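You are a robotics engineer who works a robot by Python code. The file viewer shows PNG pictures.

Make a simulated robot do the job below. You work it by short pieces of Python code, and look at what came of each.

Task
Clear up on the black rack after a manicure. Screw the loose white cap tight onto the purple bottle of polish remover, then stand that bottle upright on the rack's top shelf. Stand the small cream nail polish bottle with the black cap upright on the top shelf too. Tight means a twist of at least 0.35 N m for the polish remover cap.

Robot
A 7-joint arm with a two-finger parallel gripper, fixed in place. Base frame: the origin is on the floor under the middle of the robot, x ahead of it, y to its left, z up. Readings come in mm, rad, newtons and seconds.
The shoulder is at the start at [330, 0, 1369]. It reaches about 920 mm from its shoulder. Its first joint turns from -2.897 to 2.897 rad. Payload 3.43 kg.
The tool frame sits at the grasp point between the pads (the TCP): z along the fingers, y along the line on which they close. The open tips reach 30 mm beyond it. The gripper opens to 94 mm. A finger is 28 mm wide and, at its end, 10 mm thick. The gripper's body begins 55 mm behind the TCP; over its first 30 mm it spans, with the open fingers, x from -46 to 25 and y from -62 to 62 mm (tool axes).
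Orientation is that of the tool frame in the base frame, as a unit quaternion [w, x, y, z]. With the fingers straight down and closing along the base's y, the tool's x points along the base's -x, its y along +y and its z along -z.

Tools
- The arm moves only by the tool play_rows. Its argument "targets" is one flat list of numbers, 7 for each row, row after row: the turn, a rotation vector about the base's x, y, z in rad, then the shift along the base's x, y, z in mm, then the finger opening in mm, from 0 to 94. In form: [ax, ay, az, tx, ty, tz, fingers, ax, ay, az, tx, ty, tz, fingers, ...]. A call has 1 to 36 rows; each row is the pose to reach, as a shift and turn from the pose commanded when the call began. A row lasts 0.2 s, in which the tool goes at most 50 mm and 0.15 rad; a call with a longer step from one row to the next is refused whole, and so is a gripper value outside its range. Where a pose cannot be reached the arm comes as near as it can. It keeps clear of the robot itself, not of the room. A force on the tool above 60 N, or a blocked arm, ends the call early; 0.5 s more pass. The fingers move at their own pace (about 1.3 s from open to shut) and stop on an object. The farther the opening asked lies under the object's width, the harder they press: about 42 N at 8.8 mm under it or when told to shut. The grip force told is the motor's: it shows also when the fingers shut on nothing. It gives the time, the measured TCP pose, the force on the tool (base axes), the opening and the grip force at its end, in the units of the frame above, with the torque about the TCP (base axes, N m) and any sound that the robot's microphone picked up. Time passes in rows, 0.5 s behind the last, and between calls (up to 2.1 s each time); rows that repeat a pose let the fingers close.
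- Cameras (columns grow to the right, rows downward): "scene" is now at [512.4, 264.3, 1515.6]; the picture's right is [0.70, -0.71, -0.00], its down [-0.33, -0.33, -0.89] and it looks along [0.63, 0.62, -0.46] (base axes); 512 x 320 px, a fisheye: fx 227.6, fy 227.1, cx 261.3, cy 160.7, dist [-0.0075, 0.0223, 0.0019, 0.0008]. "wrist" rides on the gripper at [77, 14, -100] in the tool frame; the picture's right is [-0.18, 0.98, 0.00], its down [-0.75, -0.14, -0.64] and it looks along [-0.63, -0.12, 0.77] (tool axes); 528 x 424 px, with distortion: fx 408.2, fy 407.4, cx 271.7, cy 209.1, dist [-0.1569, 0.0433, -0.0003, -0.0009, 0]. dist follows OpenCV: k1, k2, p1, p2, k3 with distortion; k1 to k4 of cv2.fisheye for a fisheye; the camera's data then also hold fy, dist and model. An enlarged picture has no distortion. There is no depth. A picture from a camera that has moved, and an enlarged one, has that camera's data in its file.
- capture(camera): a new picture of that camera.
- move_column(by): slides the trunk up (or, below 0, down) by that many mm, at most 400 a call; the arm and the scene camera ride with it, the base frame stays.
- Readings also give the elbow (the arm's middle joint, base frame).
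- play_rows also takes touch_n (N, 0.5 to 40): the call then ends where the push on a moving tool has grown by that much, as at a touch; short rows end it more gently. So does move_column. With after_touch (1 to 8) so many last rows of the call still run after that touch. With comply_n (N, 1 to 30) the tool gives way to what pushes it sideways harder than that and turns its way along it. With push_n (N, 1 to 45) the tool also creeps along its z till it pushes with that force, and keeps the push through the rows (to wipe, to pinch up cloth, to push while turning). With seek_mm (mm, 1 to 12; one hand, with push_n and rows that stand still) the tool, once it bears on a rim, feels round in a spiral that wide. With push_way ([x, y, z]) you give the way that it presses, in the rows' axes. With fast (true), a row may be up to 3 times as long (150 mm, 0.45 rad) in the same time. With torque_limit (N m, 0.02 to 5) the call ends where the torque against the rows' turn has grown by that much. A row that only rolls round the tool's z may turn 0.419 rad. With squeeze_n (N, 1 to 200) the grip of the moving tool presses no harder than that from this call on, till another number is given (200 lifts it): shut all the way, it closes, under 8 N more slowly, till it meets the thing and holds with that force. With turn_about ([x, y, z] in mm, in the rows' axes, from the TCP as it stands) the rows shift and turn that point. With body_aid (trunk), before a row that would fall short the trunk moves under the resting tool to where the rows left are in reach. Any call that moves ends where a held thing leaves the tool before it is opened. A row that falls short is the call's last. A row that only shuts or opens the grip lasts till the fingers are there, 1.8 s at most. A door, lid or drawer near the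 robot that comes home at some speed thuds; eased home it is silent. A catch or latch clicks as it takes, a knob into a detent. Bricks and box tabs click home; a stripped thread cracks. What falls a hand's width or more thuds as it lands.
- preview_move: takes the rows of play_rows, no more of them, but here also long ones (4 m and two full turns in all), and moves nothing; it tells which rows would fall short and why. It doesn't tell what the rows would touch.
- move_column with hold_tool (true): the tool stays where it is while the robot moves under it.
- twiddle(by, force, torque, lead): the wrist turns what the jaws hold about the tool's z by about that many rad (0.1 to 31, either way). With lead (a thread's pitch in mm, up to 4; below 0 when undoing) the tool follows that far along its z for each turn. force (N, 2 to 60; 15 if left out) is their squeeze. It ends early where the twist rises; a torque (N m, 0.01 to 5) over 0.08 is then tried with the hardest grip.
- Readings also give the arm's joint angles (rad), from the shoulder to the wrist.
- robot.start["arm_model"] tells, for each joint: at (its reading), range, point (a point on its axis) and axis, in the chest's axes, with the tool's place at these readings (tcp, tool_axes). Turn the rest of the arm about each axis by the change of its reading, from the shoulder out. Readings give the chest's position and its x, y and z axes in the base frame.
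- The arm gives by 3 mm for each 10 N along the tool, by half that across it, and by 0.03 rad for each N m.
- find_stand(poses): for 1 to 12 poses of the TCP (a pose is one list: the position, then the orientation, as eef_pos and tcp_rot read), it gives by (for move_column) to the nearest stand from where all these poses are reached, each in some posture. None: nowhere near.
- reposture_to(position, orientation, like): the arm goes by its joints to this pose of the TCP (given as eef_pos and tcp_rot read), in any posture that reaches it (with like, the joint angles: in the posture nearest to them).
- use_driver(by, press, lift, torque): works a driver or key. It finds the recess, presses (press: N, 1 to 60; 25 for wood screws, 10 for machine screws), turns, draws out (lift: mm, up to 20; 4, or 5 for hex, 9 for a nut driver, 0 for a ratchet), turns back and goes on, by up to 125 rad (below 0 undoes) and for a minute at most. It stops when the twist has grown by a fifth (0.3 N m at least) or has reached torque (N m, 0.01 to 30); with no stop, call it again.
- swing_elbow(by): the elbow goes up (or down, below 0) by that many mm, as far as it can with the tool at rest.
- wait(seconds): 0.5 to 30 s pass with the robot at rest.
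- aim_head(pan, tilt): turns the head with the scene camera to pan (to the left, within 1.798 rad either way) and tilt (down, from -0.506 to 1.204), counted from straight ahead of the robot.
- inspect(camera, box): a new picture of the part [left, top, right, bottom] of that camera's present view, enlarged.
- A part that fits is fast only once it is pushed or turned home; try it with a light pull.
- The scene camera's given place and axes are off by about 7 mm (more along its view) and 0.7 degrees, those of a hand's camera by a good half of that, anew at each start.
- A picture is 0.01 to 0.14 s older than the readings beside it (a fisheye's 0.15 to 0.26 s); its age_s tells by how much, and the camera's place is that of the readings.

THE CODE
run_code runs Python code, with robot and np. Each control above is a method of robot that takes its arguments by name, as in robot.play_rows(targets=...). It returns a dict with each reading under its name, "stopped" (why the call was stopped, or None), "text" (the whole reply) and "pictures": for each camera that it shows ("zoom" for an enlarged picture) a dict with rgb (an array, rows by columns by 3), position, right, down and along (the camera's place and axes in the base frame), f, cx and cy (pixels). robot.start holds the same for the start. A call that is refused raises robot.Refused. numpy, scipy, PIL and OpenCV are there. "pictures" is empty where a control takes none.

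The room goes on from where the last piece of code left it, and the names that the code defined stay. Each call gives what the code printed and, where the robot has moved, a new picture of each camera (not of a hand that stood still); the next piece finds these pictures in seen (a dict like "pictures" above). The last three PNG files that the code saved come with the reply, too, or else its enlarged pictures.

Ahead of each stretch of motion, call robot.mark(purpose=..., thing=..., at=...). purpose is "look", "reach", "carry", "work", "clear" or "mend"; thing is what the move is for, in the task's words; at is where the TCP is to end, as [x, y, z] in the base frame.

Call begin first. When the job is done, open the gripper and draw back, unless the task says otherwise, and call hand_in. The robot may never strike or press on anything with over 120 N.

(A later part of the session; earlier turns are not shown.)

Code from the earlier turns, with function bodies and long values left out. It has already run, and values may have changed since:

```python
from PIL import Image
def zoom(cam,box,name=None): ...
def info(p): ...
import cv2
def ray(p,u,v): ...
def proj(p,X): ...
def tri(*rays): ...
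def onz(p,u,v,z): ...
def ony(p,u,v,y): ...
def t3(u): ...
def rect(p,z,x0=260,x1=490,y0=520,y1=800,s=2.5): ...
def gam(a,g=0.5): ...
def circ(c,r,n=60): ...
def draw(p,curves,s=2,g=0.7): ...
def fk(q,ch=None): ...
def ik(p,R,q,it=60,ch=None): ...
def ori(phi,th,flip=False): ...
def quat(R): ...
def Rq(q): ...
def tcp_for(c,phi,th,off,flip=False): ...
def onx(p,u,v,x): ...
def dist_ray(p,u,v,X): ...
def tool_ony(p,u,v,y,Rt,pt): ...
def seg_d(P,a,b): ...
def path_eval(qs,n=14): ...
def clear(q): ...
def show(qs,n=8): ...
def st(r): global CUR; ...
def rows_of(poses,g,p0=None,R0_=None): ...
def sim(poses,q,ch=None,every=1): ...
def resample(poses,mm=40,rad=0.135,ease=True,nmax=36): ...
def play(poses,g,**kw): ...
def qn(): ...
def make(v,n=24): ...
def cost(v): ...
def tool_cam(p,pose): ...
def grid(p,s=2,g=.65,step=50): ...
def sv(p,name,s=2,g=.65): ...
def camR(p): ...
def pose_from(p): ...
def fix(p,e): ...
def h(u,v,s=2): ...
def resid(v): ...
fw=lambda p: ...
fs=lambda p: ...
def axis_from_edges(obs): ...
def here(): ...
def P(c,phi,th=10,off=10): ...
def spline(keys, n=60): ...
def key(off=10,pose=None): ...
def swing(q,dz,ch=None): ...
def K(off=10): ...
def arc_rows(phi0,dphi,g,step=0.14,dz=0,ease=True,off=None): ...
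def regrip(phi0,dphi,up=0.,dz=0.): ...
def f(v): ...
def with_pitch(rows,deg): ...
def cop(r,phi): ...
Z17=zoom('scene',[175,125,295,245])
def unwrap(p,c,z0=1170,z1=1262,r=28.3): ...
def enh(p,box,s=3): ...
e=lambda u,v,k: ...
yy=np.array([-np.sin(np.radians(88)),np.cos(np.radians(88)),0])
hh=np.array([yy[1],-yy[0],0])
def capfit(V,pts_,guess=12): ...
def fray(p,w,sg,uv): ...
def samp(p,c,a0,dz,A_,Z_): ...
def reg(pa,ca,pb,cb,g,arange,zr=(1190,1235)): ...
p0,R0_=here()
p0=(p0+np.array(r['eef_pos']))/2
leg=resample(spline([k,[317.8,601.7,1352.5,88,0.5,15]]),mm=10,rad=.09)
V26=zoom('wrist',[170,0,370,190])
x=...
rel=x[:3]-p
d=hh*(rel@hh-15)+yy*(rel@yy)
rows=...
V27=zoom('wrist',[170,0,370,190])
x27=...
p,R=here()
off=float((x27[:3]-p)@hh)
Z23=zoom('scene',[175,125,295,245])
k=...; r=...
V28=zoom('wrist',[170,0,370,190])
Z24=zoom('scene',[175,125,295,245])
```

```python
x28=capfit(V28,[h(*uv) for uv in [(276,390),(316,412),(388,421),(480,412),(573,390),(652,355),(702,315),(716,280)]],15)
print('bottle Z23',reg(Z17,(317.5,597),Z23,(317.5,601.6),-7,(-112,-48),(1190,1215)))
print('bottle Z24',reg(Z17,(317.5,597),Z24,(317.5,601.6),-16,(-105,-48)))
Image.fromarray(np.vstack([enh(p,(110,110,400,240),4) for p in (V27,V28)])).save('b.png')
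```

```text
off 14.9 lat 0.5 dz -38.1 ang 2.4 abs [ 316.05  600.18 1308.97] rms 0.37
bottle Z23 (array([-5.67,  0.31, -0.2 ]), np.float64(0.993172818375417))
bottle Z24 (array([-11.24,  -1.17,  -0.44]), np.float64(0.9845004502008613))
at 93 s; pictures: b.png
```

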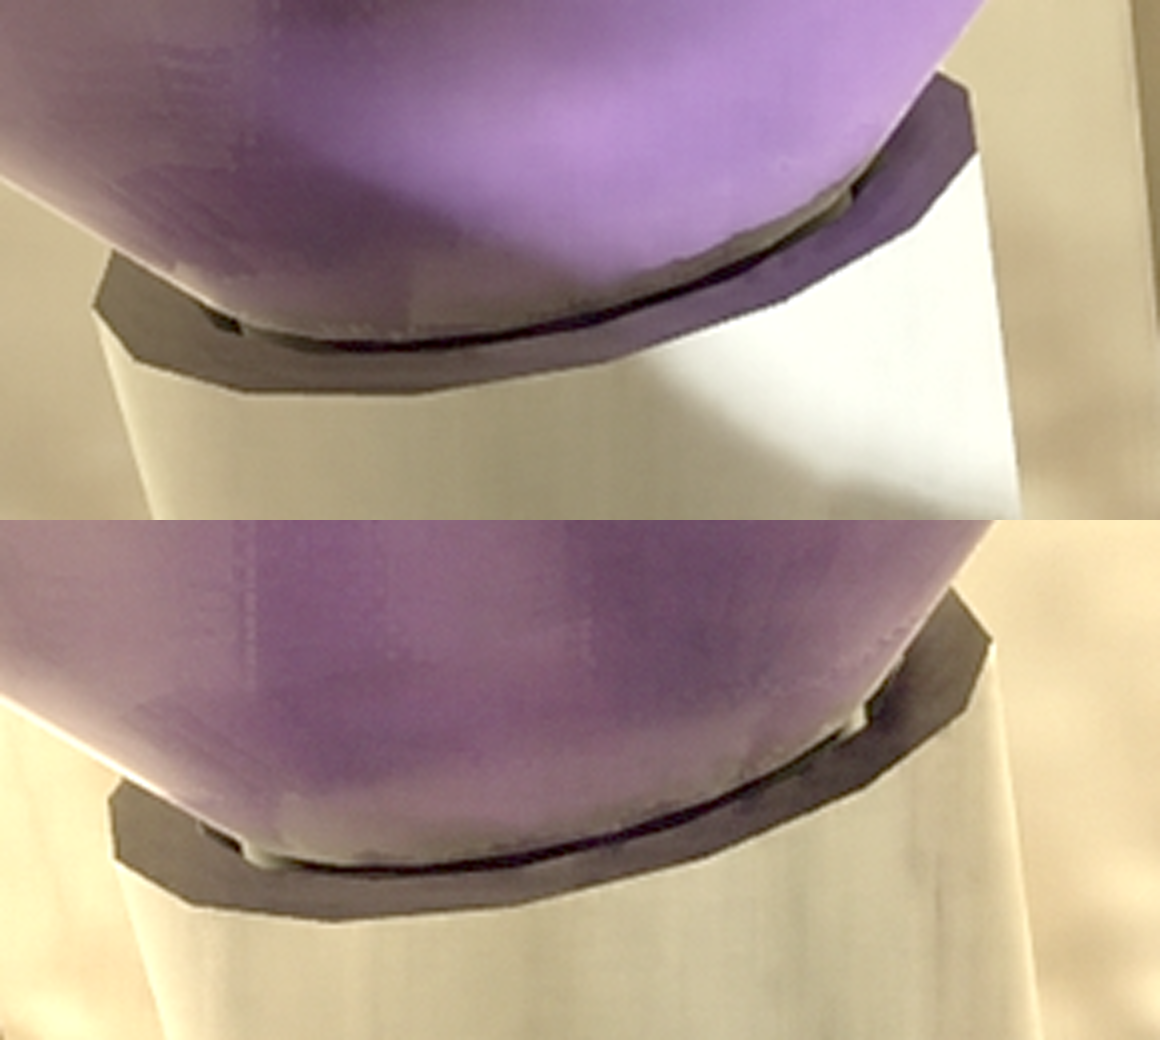

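```python
robot.mark(purpose="reach",thing="purple bottle of polish remover",at=[311,587,1328])
yy=np.array([-np.sin(np.radians(68)),np.cos(np.radians(68)),0]);hh=np.array([yy[1],-yy[0],0])
rows=[]
for s in (.35,.7,1,1): rows+=[*(-yy*np.radians(3.0)*s),*(np.array([0,-6.,0])*s),20]
r=st(robot.play_rows(targets=[float(x) for x in rows],push_n=1,push_way=[0,0,-1]));k=K(15)
assert r['ft_force'][2]<8
p0,R0_=here();p0=(p0+np.array(r['eef_pos']))/2;k=np.array(key(15,(p0,R0_)))
leg=resample(spline([k,[316.3,601.0,1328.5,69,3,15]]),mm=9,rad=.09)
r=st(robot.play_rows(targets=[0,0,0,0,0,2,20,0,0,0,0,0,2,44]+rows_of(leg,44,p0,R0_)));k=K(15)
V29=zoom('wrist',[190,50,350,200]);sv(V29,'a.png',g=.5)
TOP=1517+(1328.5-1148.4)
def carry1(k): return spline([k,[k[0],k[1]-6,k[2]+14,69,3,15],[308,535,1385,69,3,15],[300,503,1480,69,3,15],[295,503,1640,69,3,15],[292,515,TOP+15,69,3,15],[290,560,TOP+32,70,3,15],[288,635,TOP+16,72,3,15]],120)
ps=carry1(k);sim(ps,qn(),every=10)
leg=resample(ps,mm=28);print(len(leg),robot.preview_move(targets=rows_of(leg,0,*here()))['text'])
```

```text
t 94.3 p [312.8, 586.5, 1348.1] phi 68.0 th 0.5 roll 0.0 F [0.7, 0.5, 1.7] M [0.01, -0.05, -0.03] w 19.8 0.1 
  q [-1.422, 0.602, -0.613, 2.002, -0.731, -1.333, 0.66] el [342.0, 238.3, 1077.6] chest 1368.4 stop None
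  >> joints allow a turn about the tool's z of: [2.618, -4.538]
key [ 317.55  600.58 1348.17   67.86    0.66   15.  ]
t 96.5 p [310.7, 588.0, 1326.8] phi 69.0 th 3.0 roll 0.0 F [0.5, -0.1, -1.2] M [0.02, 0.0, -0.01] w 44.2 0.0 
  q [-1.421, 0.569, -0.613, 2.007, -0.707, -1.333, 0.658] el [341.4, 223.9, 1074.2] chest 1368.5 stop None
  >> joints allow a turn about the tool's z of: [2.618, -4.538]
key [ 314.75  600.43 1327.8    68.89    3.15   15.  ]
[ 308.  561. 1358.] [-1.44  0.6  -0.61  2.1  -0.69 -1.44  0.59] 0.0 el [ 339.  238. 1082.] wr [ 235.  370. 1369.] [286. 166. 147. 245. 244.  54. -40.]
[ 303.  522. 1384.] [-1.47  0.64 -0.62  2.22 -0.7  -1.58  0.51] 0.0 el [ 332.  247. 1090.] wr [ 229.  331. 1395.] [293. 136. 155. 207. 220.  41.  -1.]
[ 299.  501. 1424.] [-1.51  0.75 -0.6   2.26 -0.68 -1.72  0.45] 0.0 el [ 325.  276. 1118.] wr [ 225.  310. 1434.] [300. 113. 183. 188. 197.  43.  20.]
[ 295.  489. 1470.] [-1.55  0.89 -0.57  2.26 -0.65 -1.85  0.39] 0.0 el [ 315.  309. 1161.] wr [ 222.  298. 1481.] [310.  98. 226. 177. 179.  45.  31.]
[ 293.  489. 1515.] [-1.58  1.03 -0.53  2.21 -0.6  -1.92  0.35] 0.0 el [ 308.  335. 1207.] wr [ 220.  298. 1526.] [317.  95. 272. 177. 172.  44.  32.]
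[ 292.  489. 1561.] [-1.6   1.17 -0.49  2.14 -0.56 -1.97  0.32] 0.0 el [ 301.  354. 1254.] wr [ 218.  298. 1572.] [324. 102. 319. 177. 168.  44.  32.]
[ 291.  489. 1608.] [-1.62  1.3  -0.46  2.05 -0.52 -2.    0.3 ] 0.0 el [ 295.  365. 1301.] wr [ 217.  298. 1619.] [330. 111. 366. 179. 166.  44.  32.]
[ 289.  490. 1655.] [-1.65  1.42 -0.43  1.95 -0.49 -2.01  0.28] 0.0 el [ 286.  370. 1347.] wr [ 216.  298. 1665.] [337. 108. 412. 187. 165.  44.  31.]
[ 287.  497. 1703.] [-1.66  1.54 -0.4   1.8  -0.44 -1.98  0.28] 0.0 el [ 282.  370. 1393.] wr [ 214.  306. 1714.] [339. 113. 458. 209. 168.  52.  24.]
[ 285.  529. 1727.] [-1.66  1.59 -0.39  1.66 -0.4  -1.89  0.32] 0.0 el [ 282.  368. 1411.] wr [ 214.  337. 1737.] [341. 119. 473. 246. 179.  84.  -8.]
[ 284.  575. 1728.] [-1.65  1.59 -0.38  1.54 -0.37 -1.76  0.36] 0.0 el [ 285.  368. 1411.] wr [ 217.  382. 1738.] [340. 118. 473. 287. 196. 103. -53.]
[ 283.  621. 1713.] [-1.64  1.56 -0.38  1.44 -0.34 -1.63  0.41] 0.0 el [ 289.  370. 1401.] wr [ 220.  426. 1724.] [336. 121. 466. 323. 213. 105. -98.]
21 every row is in reach
at 96 s; pictures: scene, wrist, a.png
```

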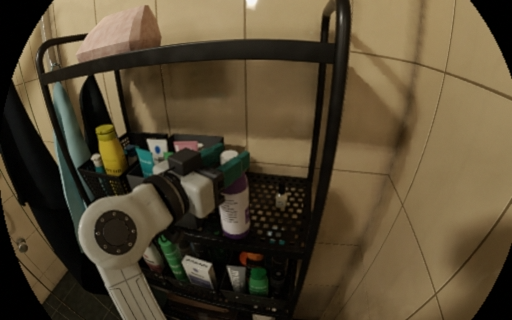

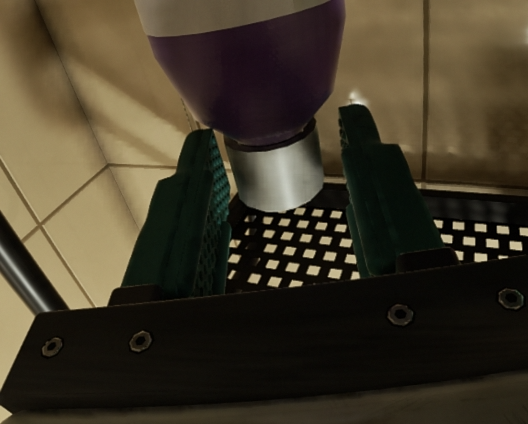

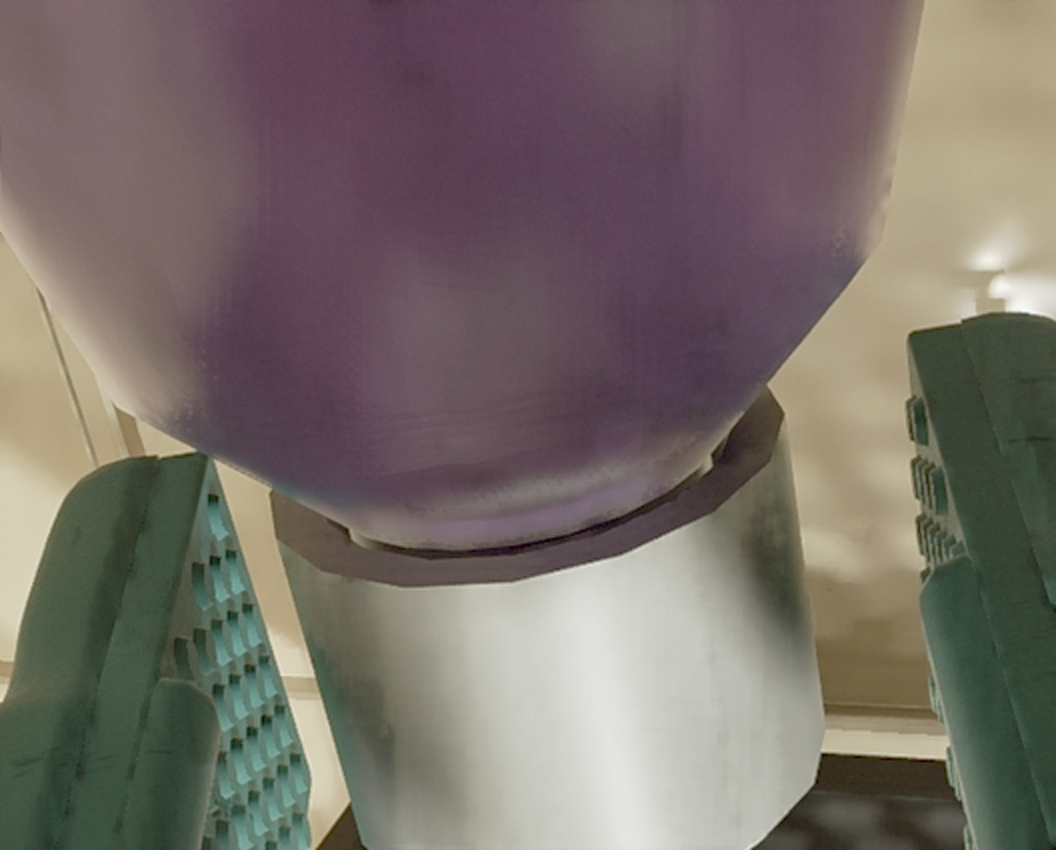

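```python
r=st(robot.play_rows(targets=[0,0,0,1,-.3,1,44,0,0,0,1,-.3,1,0]))
assert 28<r['grip_width']<32
k=K(15)
robot.mark(purpose="carry",thing="purple bottle of polish remover",at=[283,621,1697])
ps=carry1(k)
leg=[P([k[0],k[1],k[2]+3],k[3],k[4],15)]+resample([P([k[0],k[1],k[2]+3],k[3],k[4],15)]+ps[2:],mm=24);print(len(leg))
r=play(leg,0);K(15)
Z25=zoom('scene',[130,0,330,120]);sv(Z25,'a.png')
```

```text
t 97.6 p [312.3, 585.6, 1329.4] phi 68.7 th 3.1 roll -0.1 F [0.3, -0.3, 1.2] M [-0.02, -0.07, -0.03] w 30.8 42.3 
  q [-1.419, 0.571, -0.611, 2.009, -0.703, -1.335, 0.654] el [342.9, 225.2, 1073.9] chest 1368.5 stop None
  >> joints allow a turn about the tool's z of: [2.618, -4.538]
key [ 316.19  601.78 1327.81   68.86    3.1    15.  ]
25
t 99.2 p [301.4, 511.7, 1400.1] phi 69.0 th 3.0 roll 0.2 F [-0.3, 1.1, -0.2] M [0.02, 0.01, 0.02] w 0.1 30.6 
  q [-1.489, 0.681, -0.613, 2.243, -0.695, -1.642, 0.483] el [329.3, 257.0, 1099.4] chest 1368.5 stop stopped in row 7: the held thing left the tool; the commanded pose is now the measured one
  >> joints allow a turn about the tool's z of: [3.491, -3.84]
  >> stopped in row 7: the held thing left the tool; the commanded pose is now the measured one
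key [ 306.44  526.47 1400.56   69.01    3.15   15.  ]
at 99 s; pictures: scene, wrist, a.png
```

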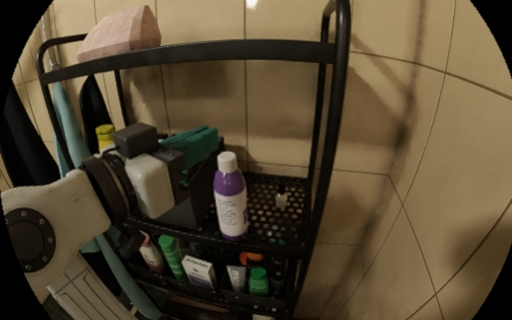

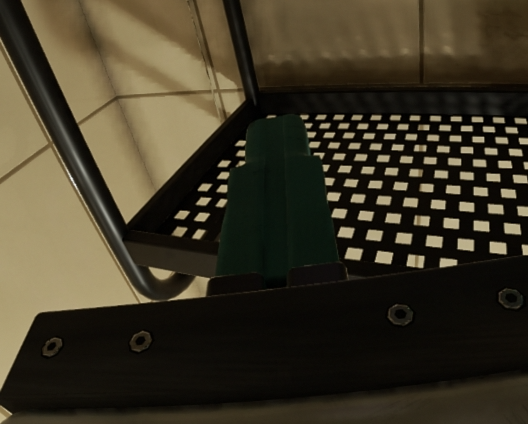

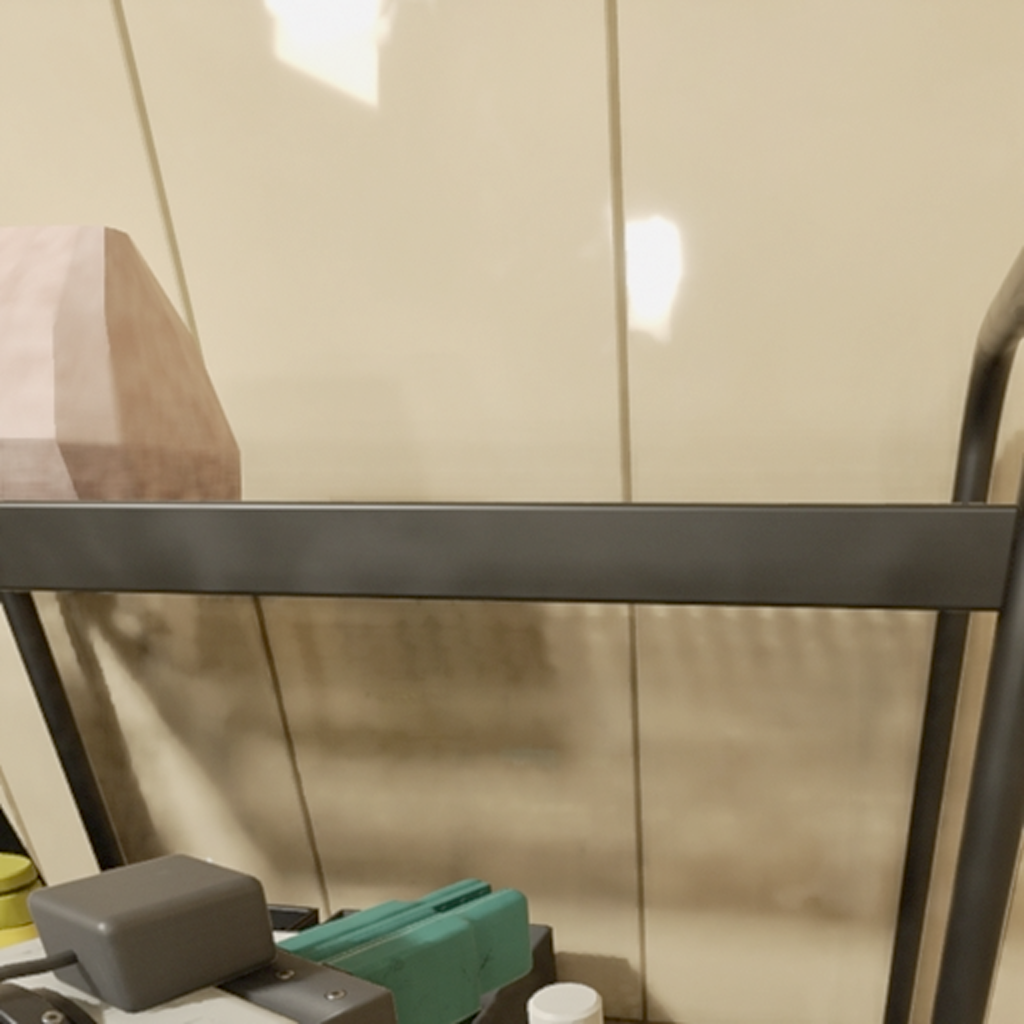

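```python
Z26=zoom('scene',[175,125,295,245]);sv(Z26,'a.png')
Z27=zoom('scene',[205,200,265,260]);sv(Z27,'b.png',g=.5)
Z28=zoom('scene',[200,140,255,195]);sv(Z28,'c.png')
```

```text
at 99 s; pictures: a.png, b.png, c.png
```

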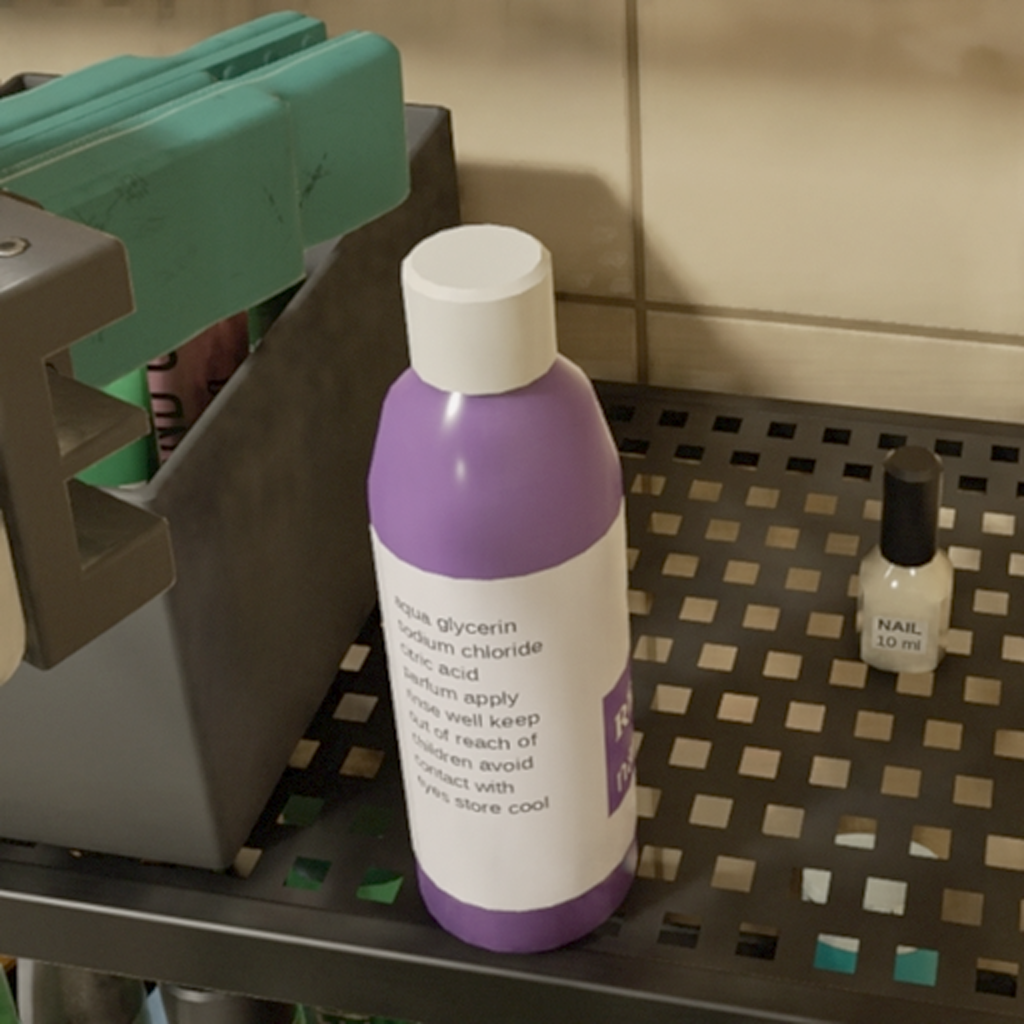

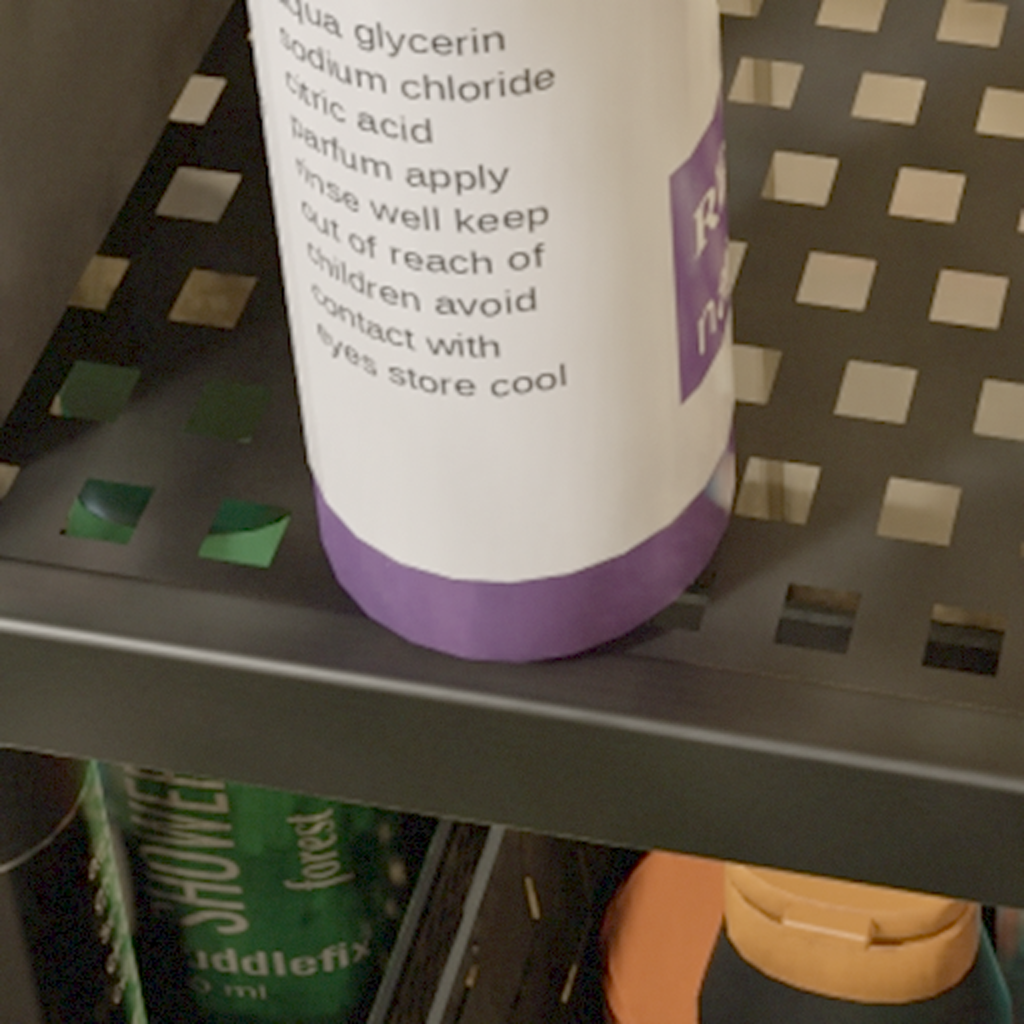

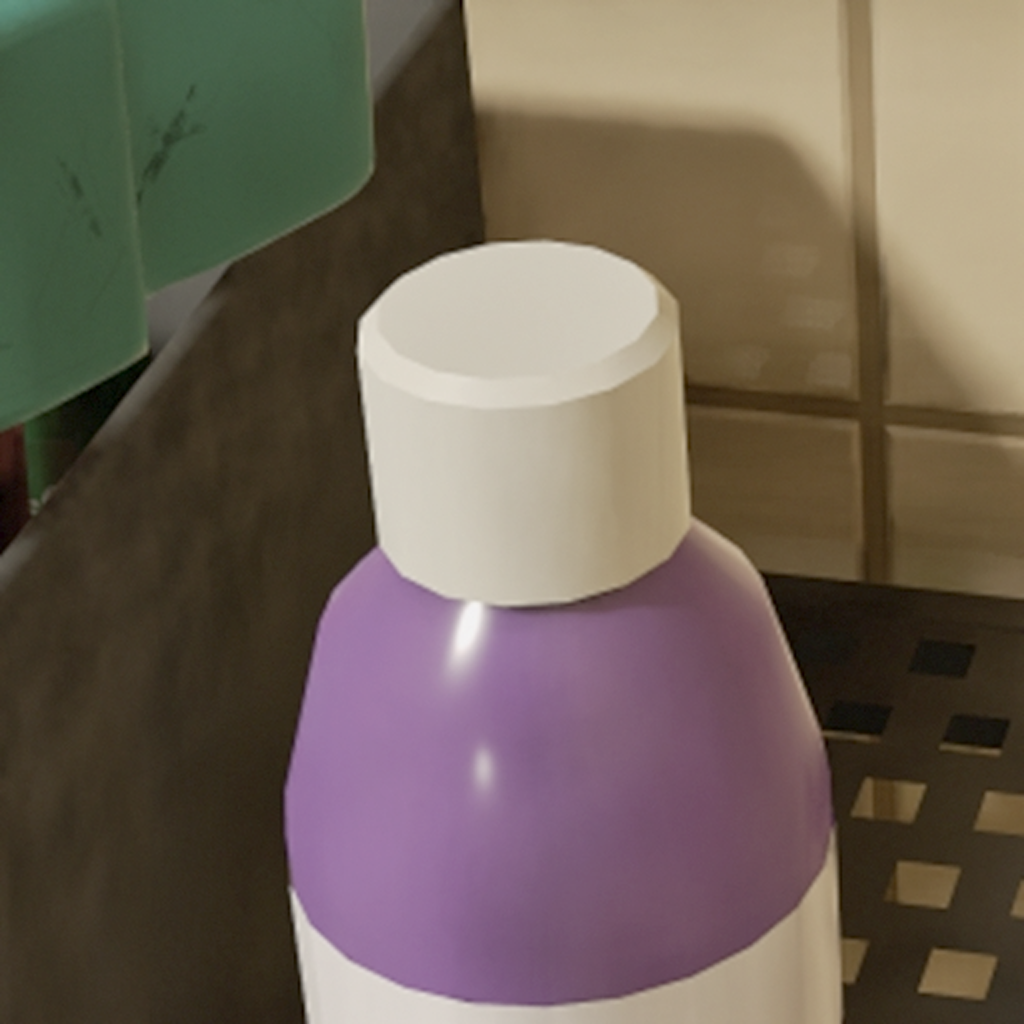

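```python
Bn=onz(fs(Z28),*h(518,309),1335.7);print(Bn,reg(Z17,(317.5,597),Z26,Bn[:2],-12,(-105,-48)))
robot.mark(purpose="mend",thing="purple bottle of polish remover",at=[float(Bn[0]),float(Bn[1]),1252])
k=K(0)
ps=spline([k,[294,512,1330,72,4,0],[292,518,1275,75,5,0],[297,540,1254,75,5,0],[Bn[0],Bn[1],1252,75,5,-4]],80)
sim(ps,qn(),every=16)
leg=resample(ps,mm=20);print(len(leg),robot.preview_move(targets=rows_of(leg,78,*here()))['text'],[p.round().tolist() for p,R in leg])
```

```text
[ 313.5  593.8 1335.7] (array([-8.46,  0.75,  2.15]), np.float64(0.9855828448165196))
key [ 301.06  512.46 1400.56   69.01    3.15    0.  ]
[ 296.  512. 1360.] [-1.47  0.56 -0.64  2.25 -0.72 -1.55  0.52] 0.0 el [ 331.  224. 1071.] wr [ 228.  319. 1373.] [294. 142. 136. 197. 223.  40.  10.]
[ 293.  512. 1317.] [-1.43  0.43 -0.66  2.26 -0.73 -1.42  0.55] 0.0 el [ 332.  183. 1044.] wr [ 233.  317. 1332.] [293. 162. 109. 196. 240.  42.  11.]
[ 292.  518. 1274.] [-1.39  0.31 -0.67  2.23 -0.73 -1.28  0.58] 0.0 el [ 332.  145. 1026.] wr [ 239.  321. 1292.] [293. 186.  91. 204. 260.  46.   7.]
[ 300.  551. 1253.] [-1.36  0.32 -0.65  2.11 -0.71 -1.17  0.63] 0.0 el [ 337.  147. 1027.] wr [ 247.  354. 1271.] [288. 211.  92. 239. 279.  52. -26.]
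[ 315.  598. 1252.] [-1.34  0.4  -0.62  1.98 -0.65 -1.1   0.67] 0.0 el [ 347.  175. 1040.] wr [ 262.  400. 1270.] [278. 229. 105. 282. 289.  64. -72.]
12 every row is in reach [[300.0, 512.0, 1391.0], [297.0, 512.0, 1371.0], [295.0, 512.0, 1351.0], [294.0, 512.0, 1331.0], [293.0, 513.0, 1311.0], [292.0, 515.0, 1292.0], [292.0, 519.0, 1272.0], [295.0, 532.0, 1258.0], [300.0, 550.0, 1253.0], [305.0, 569.0, 1252.0], [311.0, 588.0, 1252.0], [315.0, 598.0, 1252.0]]
at 99 s; pictures: scene, wrist
```

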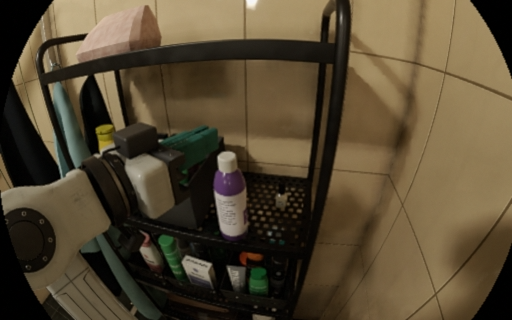

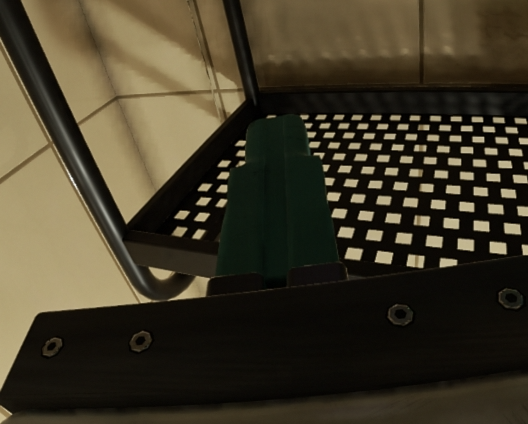

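```python
Bn=np.array([313.3,595.5])
ps=spline([k,[294,512,1330,72,4,0],[292,518,1275,75,5,0],[298.3,540,1254,75,5,0],[Bn[0],Bn[1],1252,75,5,-7]],80)
r=play(resample(ps,mm=17),78);k=K(-7)
W6=robot.capture(camera='wrist')['pictures']['wrist']
Image.fromarray(draw(fw(W6),[circ([k[0],k[1],1225],28.3),circ([k[0],k[1],1205],28.3)])).save('a.png')
assert r['stopped'] is None and np.linalg.norm(r['ft_force'])<3
r=st(robot.play_rows(targets=[0,0,0,0,0,0,0]*2));kb=K(-7)
assert 52<r['grip_width']<62
r=st(robot.play_rows(targets=sum([[0,0,0,0,0,z,0] for z in (2,6,10,10,10,10)],[])));k=K(-7)
Z29=zoom('scene',[175,125,295,245]);sv(Z29,'b.png')
```

```text
t 102.7 p [316.6, 601.6, 1252.4] phi 75.0 th 4.7 roll 0.1 F [-0.5, 0.4, -0.4] M [0.0, 0.02, 0.0] w 78.0 0.0 
  q [-1.339, 0.412, -0.627, 1.965, -0.653, -1.094, 0.679] el [349.9, 175.3, 1042.1] chest 1368.5 stop None
  >> joints allow a turn about the tool's z of: [2.618, -4.887]
key [ 313.68  595.82 1251.53   74.95    4.87   -7.  ]
t 104.1 p [316.3, 601.3, 1252.0] phi 74.9 th 4.7 roll 0.0 F [-0.8, 0.1, 1.4] M [-0.03, -0.01, 0.0] w 59.9 42.3 
  q [-1.339, 0.412, -0.627, 1.967, -0.653, -1.093, 0.677] el [346.5, 175.0, 1042.5] chest 1368.5 stop None
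  >> mean force: [-0.39, 0.08, 0.47]
  >> joints allow a turn about the tool's z of: [2.618, -4.887]
key [ 313.41  595.56 1251.19   74.99    4.84   -7.  ]
t 105.4 p [315.8, 601.4, 1262.0] phi 75.0 th 4.7 roll 0.1 F [1.4, -0.8, -4.3] M [0.04, -0.01, -0.01] w 59.9 41.4 
  q [-1.342, 0.435, -0.627, 1.977, -0.637, -1.121, 0.665] el [350.5, 186.4, 1042.9] chest 1368.5 stop None
  >> mean force: [-0.09, 0.24, -3.24]
  >> joints allow a turn about the tool's z of: [2.618, -4.887]
key [ 314.27  593.82 1261.62   75.05    4.71   -7.  ]
at 105 s; pictures: scene, wrist, a.png, b.png
```

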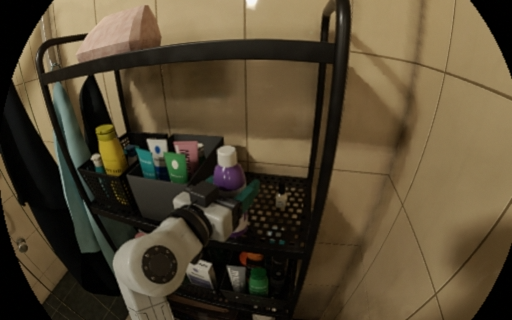

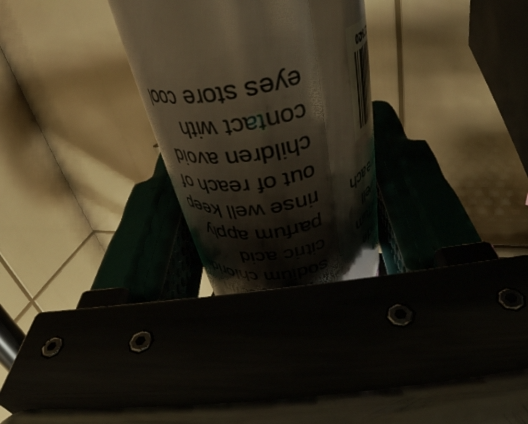

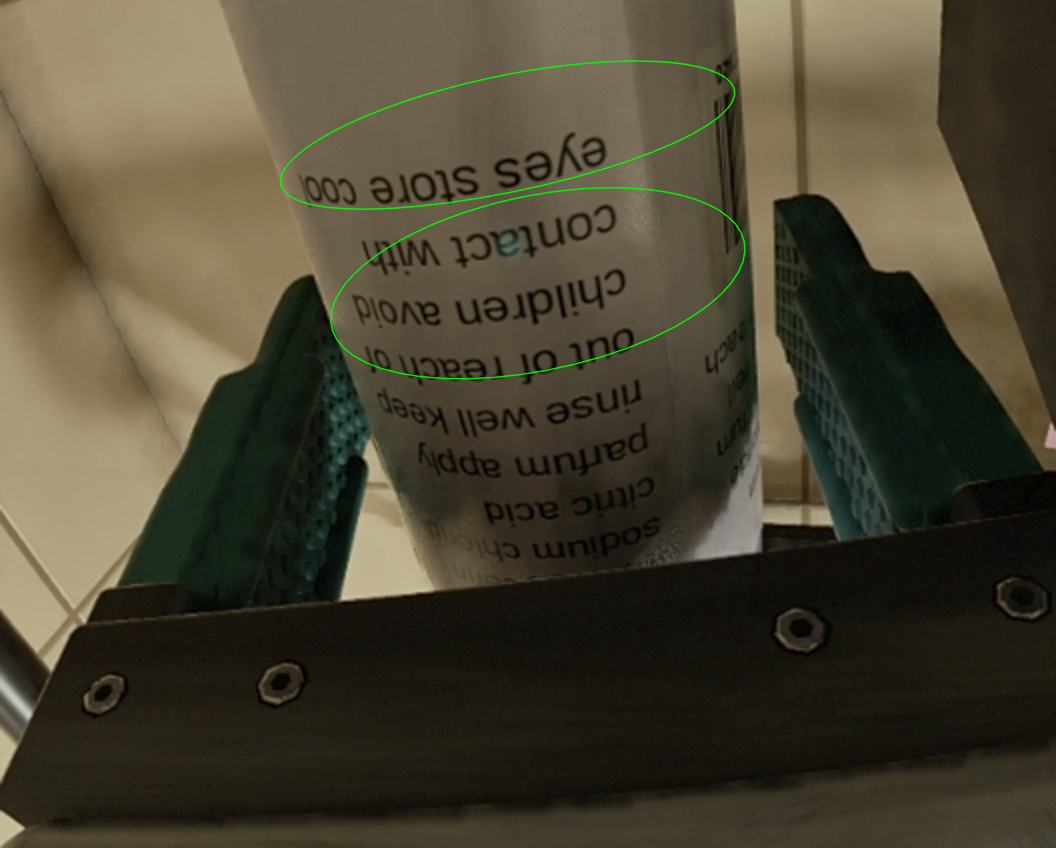

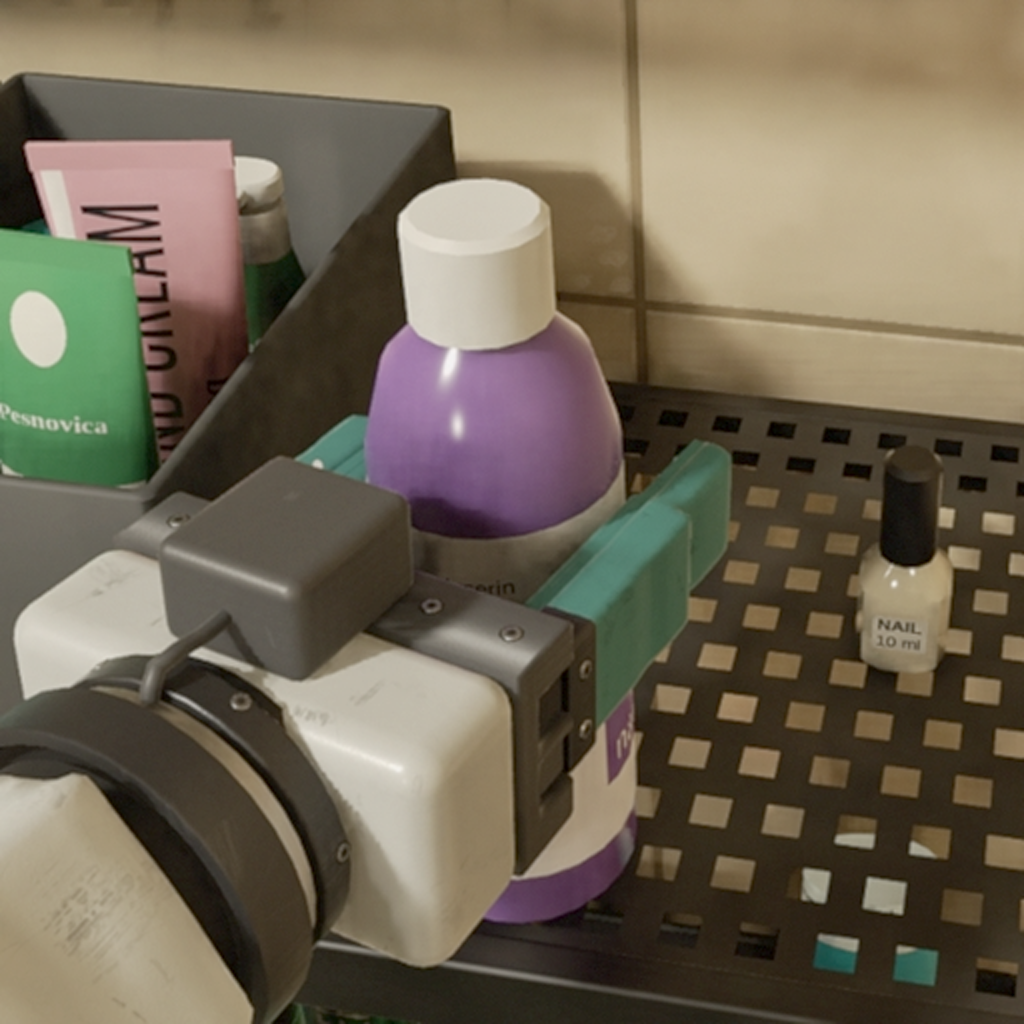

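```python
W7=robot.capture(camera='wrist')['pictures']['wrist']
def shift(a,b,box=(170,60,340,260)):
    g=lambda p:cv2.GaussianBlur(p['rgb'].astype(np.float32).mean(2),(0,0),.8)/cv2.GaussianBlur(p['rgb'].astype(np.float32).mean(2)+1,(0,0),6)
    A_=g(a)[box[1]:box[3],box[0]:box[2]];m=cv2.matchTemplate(g(b),A_,cv2.TM_CCOEFF_NORMED);_,v,_,l=cv2.minMaxLoc(m);return l[0]-box[0],l[1]-box[1],round(v,2)
sh=shift(W6,W7);print(sh);assert abs(sh[1])<8
TOP=1517+(1251.7-1148.4);o_=-7
ps=spline([k,[312,588,1277,75,4.8,o_],[300,535,1310,75,4.8,o_],[292,503,1390,75,4.8,o_],[290,502,1560,75,4.8,o_],[288,514,TOP+15,75,4.8,o_],[287,560,TOP+32,76,4.8,o_],[288,622,TOP+14,78,4.8,o_]],120)
sim(ps,qn(),every=20)
leg=resample(ps,mm=19);pv=robot.preview_move(targets=rows_of(leg,0,*here()))['text'];print(len(leg),pv)
assert 'every row' in pv
robot.mark(purpose="carry",thing="purple bottle of polish remover",at=[289,629,round(TOP)])
r=play(leg,0);k=K(-7)
W8=robot.capture(camera='wrist')['pictures']['wrist'];print(shift(W7,W8))
Z30=zoom('scene',[130,0,330,120]);sv(Z30,'a.png')
```

```text
(-2, 1, 0.68)
[ 301.  540. 1313.] [-1.39  0.45 -0.65  2.2  -0.64 -1.36  0.55] 0.0 el [ 342.  190. 1049.] wr [ 248.  342. 1330.] [283. 165. 114. 218. 251.  55. -14.]
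[ 294.  510. 1396.] [-1.46  0.67 -0.62  2.3  -0.58 -1.66  0.46] 0.0 el [ 336.  256. 1098.] wr [ 241.  312. 1413.] [289. 111. 163. 189. 206.  48.  16.]
[ 293.  509. 1484.] [-1.52  0.95 -0.55  2.25 -0.47 -1.85  0.4 ] 0.0 el [ 327.  321. 1179.] wr [ 240.  312. 1501.] [298.  87. 244. 188. 183.  60.  16.]
[ 292.  509. 1574.] [-1.56  1.21 -0.47  2.12 -0.38 -1.96  0.36] 0.0 el [ 317.  359. 1269.] wr [ 239.  312. 1591.] [308.  97. 334. 188. 173.  60.  16.]
[ 289.  540. 1647.] [-1.58  1.39 -0.42  1.89 -0.29 -1.9   0.36] 0.0 el [ 311.  372. 1338.] wr [ 237.  343. 1664.] [314. 106. 403. 226. 180.  92. -15.]
[ 289.  629. 1634.] [-1.56  1.37 -0.41  1.67 -0.23 -1.64  0.42] 0.0 el [ 319.  371. 1329.] wr [ 247.  429. 1651.] [ 306.  133.  394.  308.  213.  106. -101.]
29 every row is in reach
t 112.2 p [289.2, 627.6, 1635.1] phi 78.1 th 5.2 roll 0.2 F [0.8, -1.0, -3.8] M [0.01, -0.01, -0.02] w 59.9 41.8 
  q [-1.56, 1.375, -0.408, 1.667, -0.223, -1.648, 0.421] el [321.7, 371.5, 1330.0] chest 1368.5 stop None
  >> joints allow a turn about the tool's z of: [3.665, -0.524]
key [ 286.42  621.9  1634.3    78.11    5.09   -7.  ]
(0, 0, 0.95)
at 112 s; pictures: scene, wrist, a.png
```

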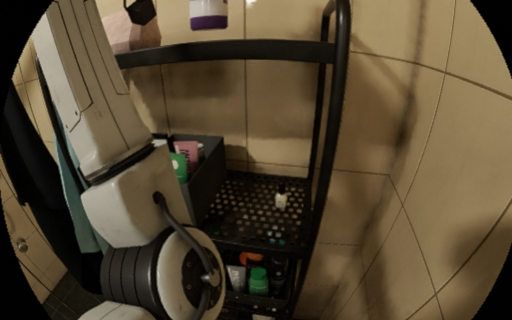

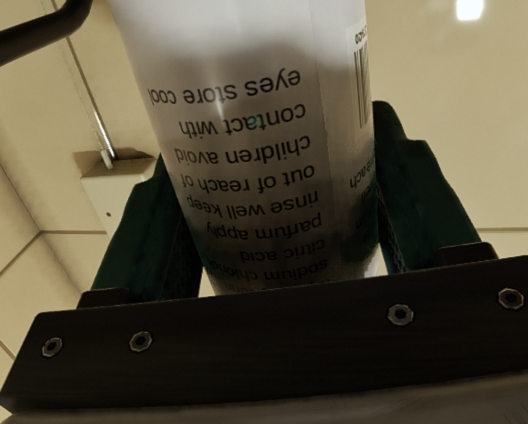

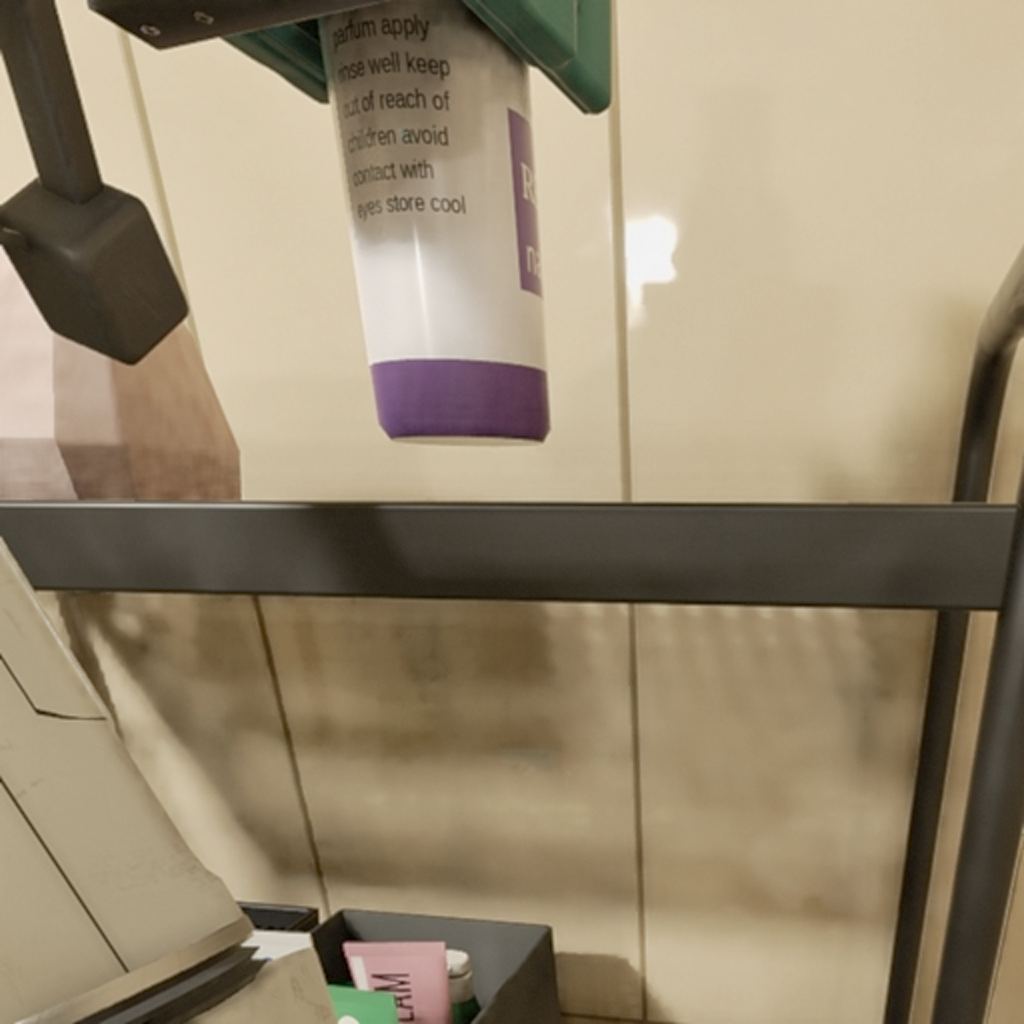

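```python
rows=sum([[0,0,0,0,0,-z,0] for z in (4,9,13,16,18,19.5,21,22.5,24,25.5,27,28.5)],[])
r=st(robot.play_rows(targets=rows,touch_n=4));k=K(-7)
Z31=zoom('scene',[170,0,260,70]);sv(Z31,'a.png')
```

```text
t 114.3 p [288.6, 628.8, 1616.6] phi 78.2 th 4.8 roll 0.1 F [-0.2, -0.4, -2.5] M [0.04, -0.03, 0.0] w 59.9 42.2 
  q [-1.555, 1.328, -0.417, 1.698, -0.237, -1.632, 0.428] el [321.6, 369.5, 1313.3] chest 1368.4 stop stopped in row 8: the force on the tool changed by as much as was asked; the commanded pose now lies on the row's line, as far along as the tool got
  >> joints allow a turn about the tool's z of: [3.665, -0.698]
  >> stopped in row 8: the force on the tool changed by as much as was asked; the commanded pose now lies on the row's line, as far along as the tool got
key [ 287.57  623.16 1615.89   78.1     5.01   -7.  ]
at 114 s; pictures: scene, wrist, a.png
```

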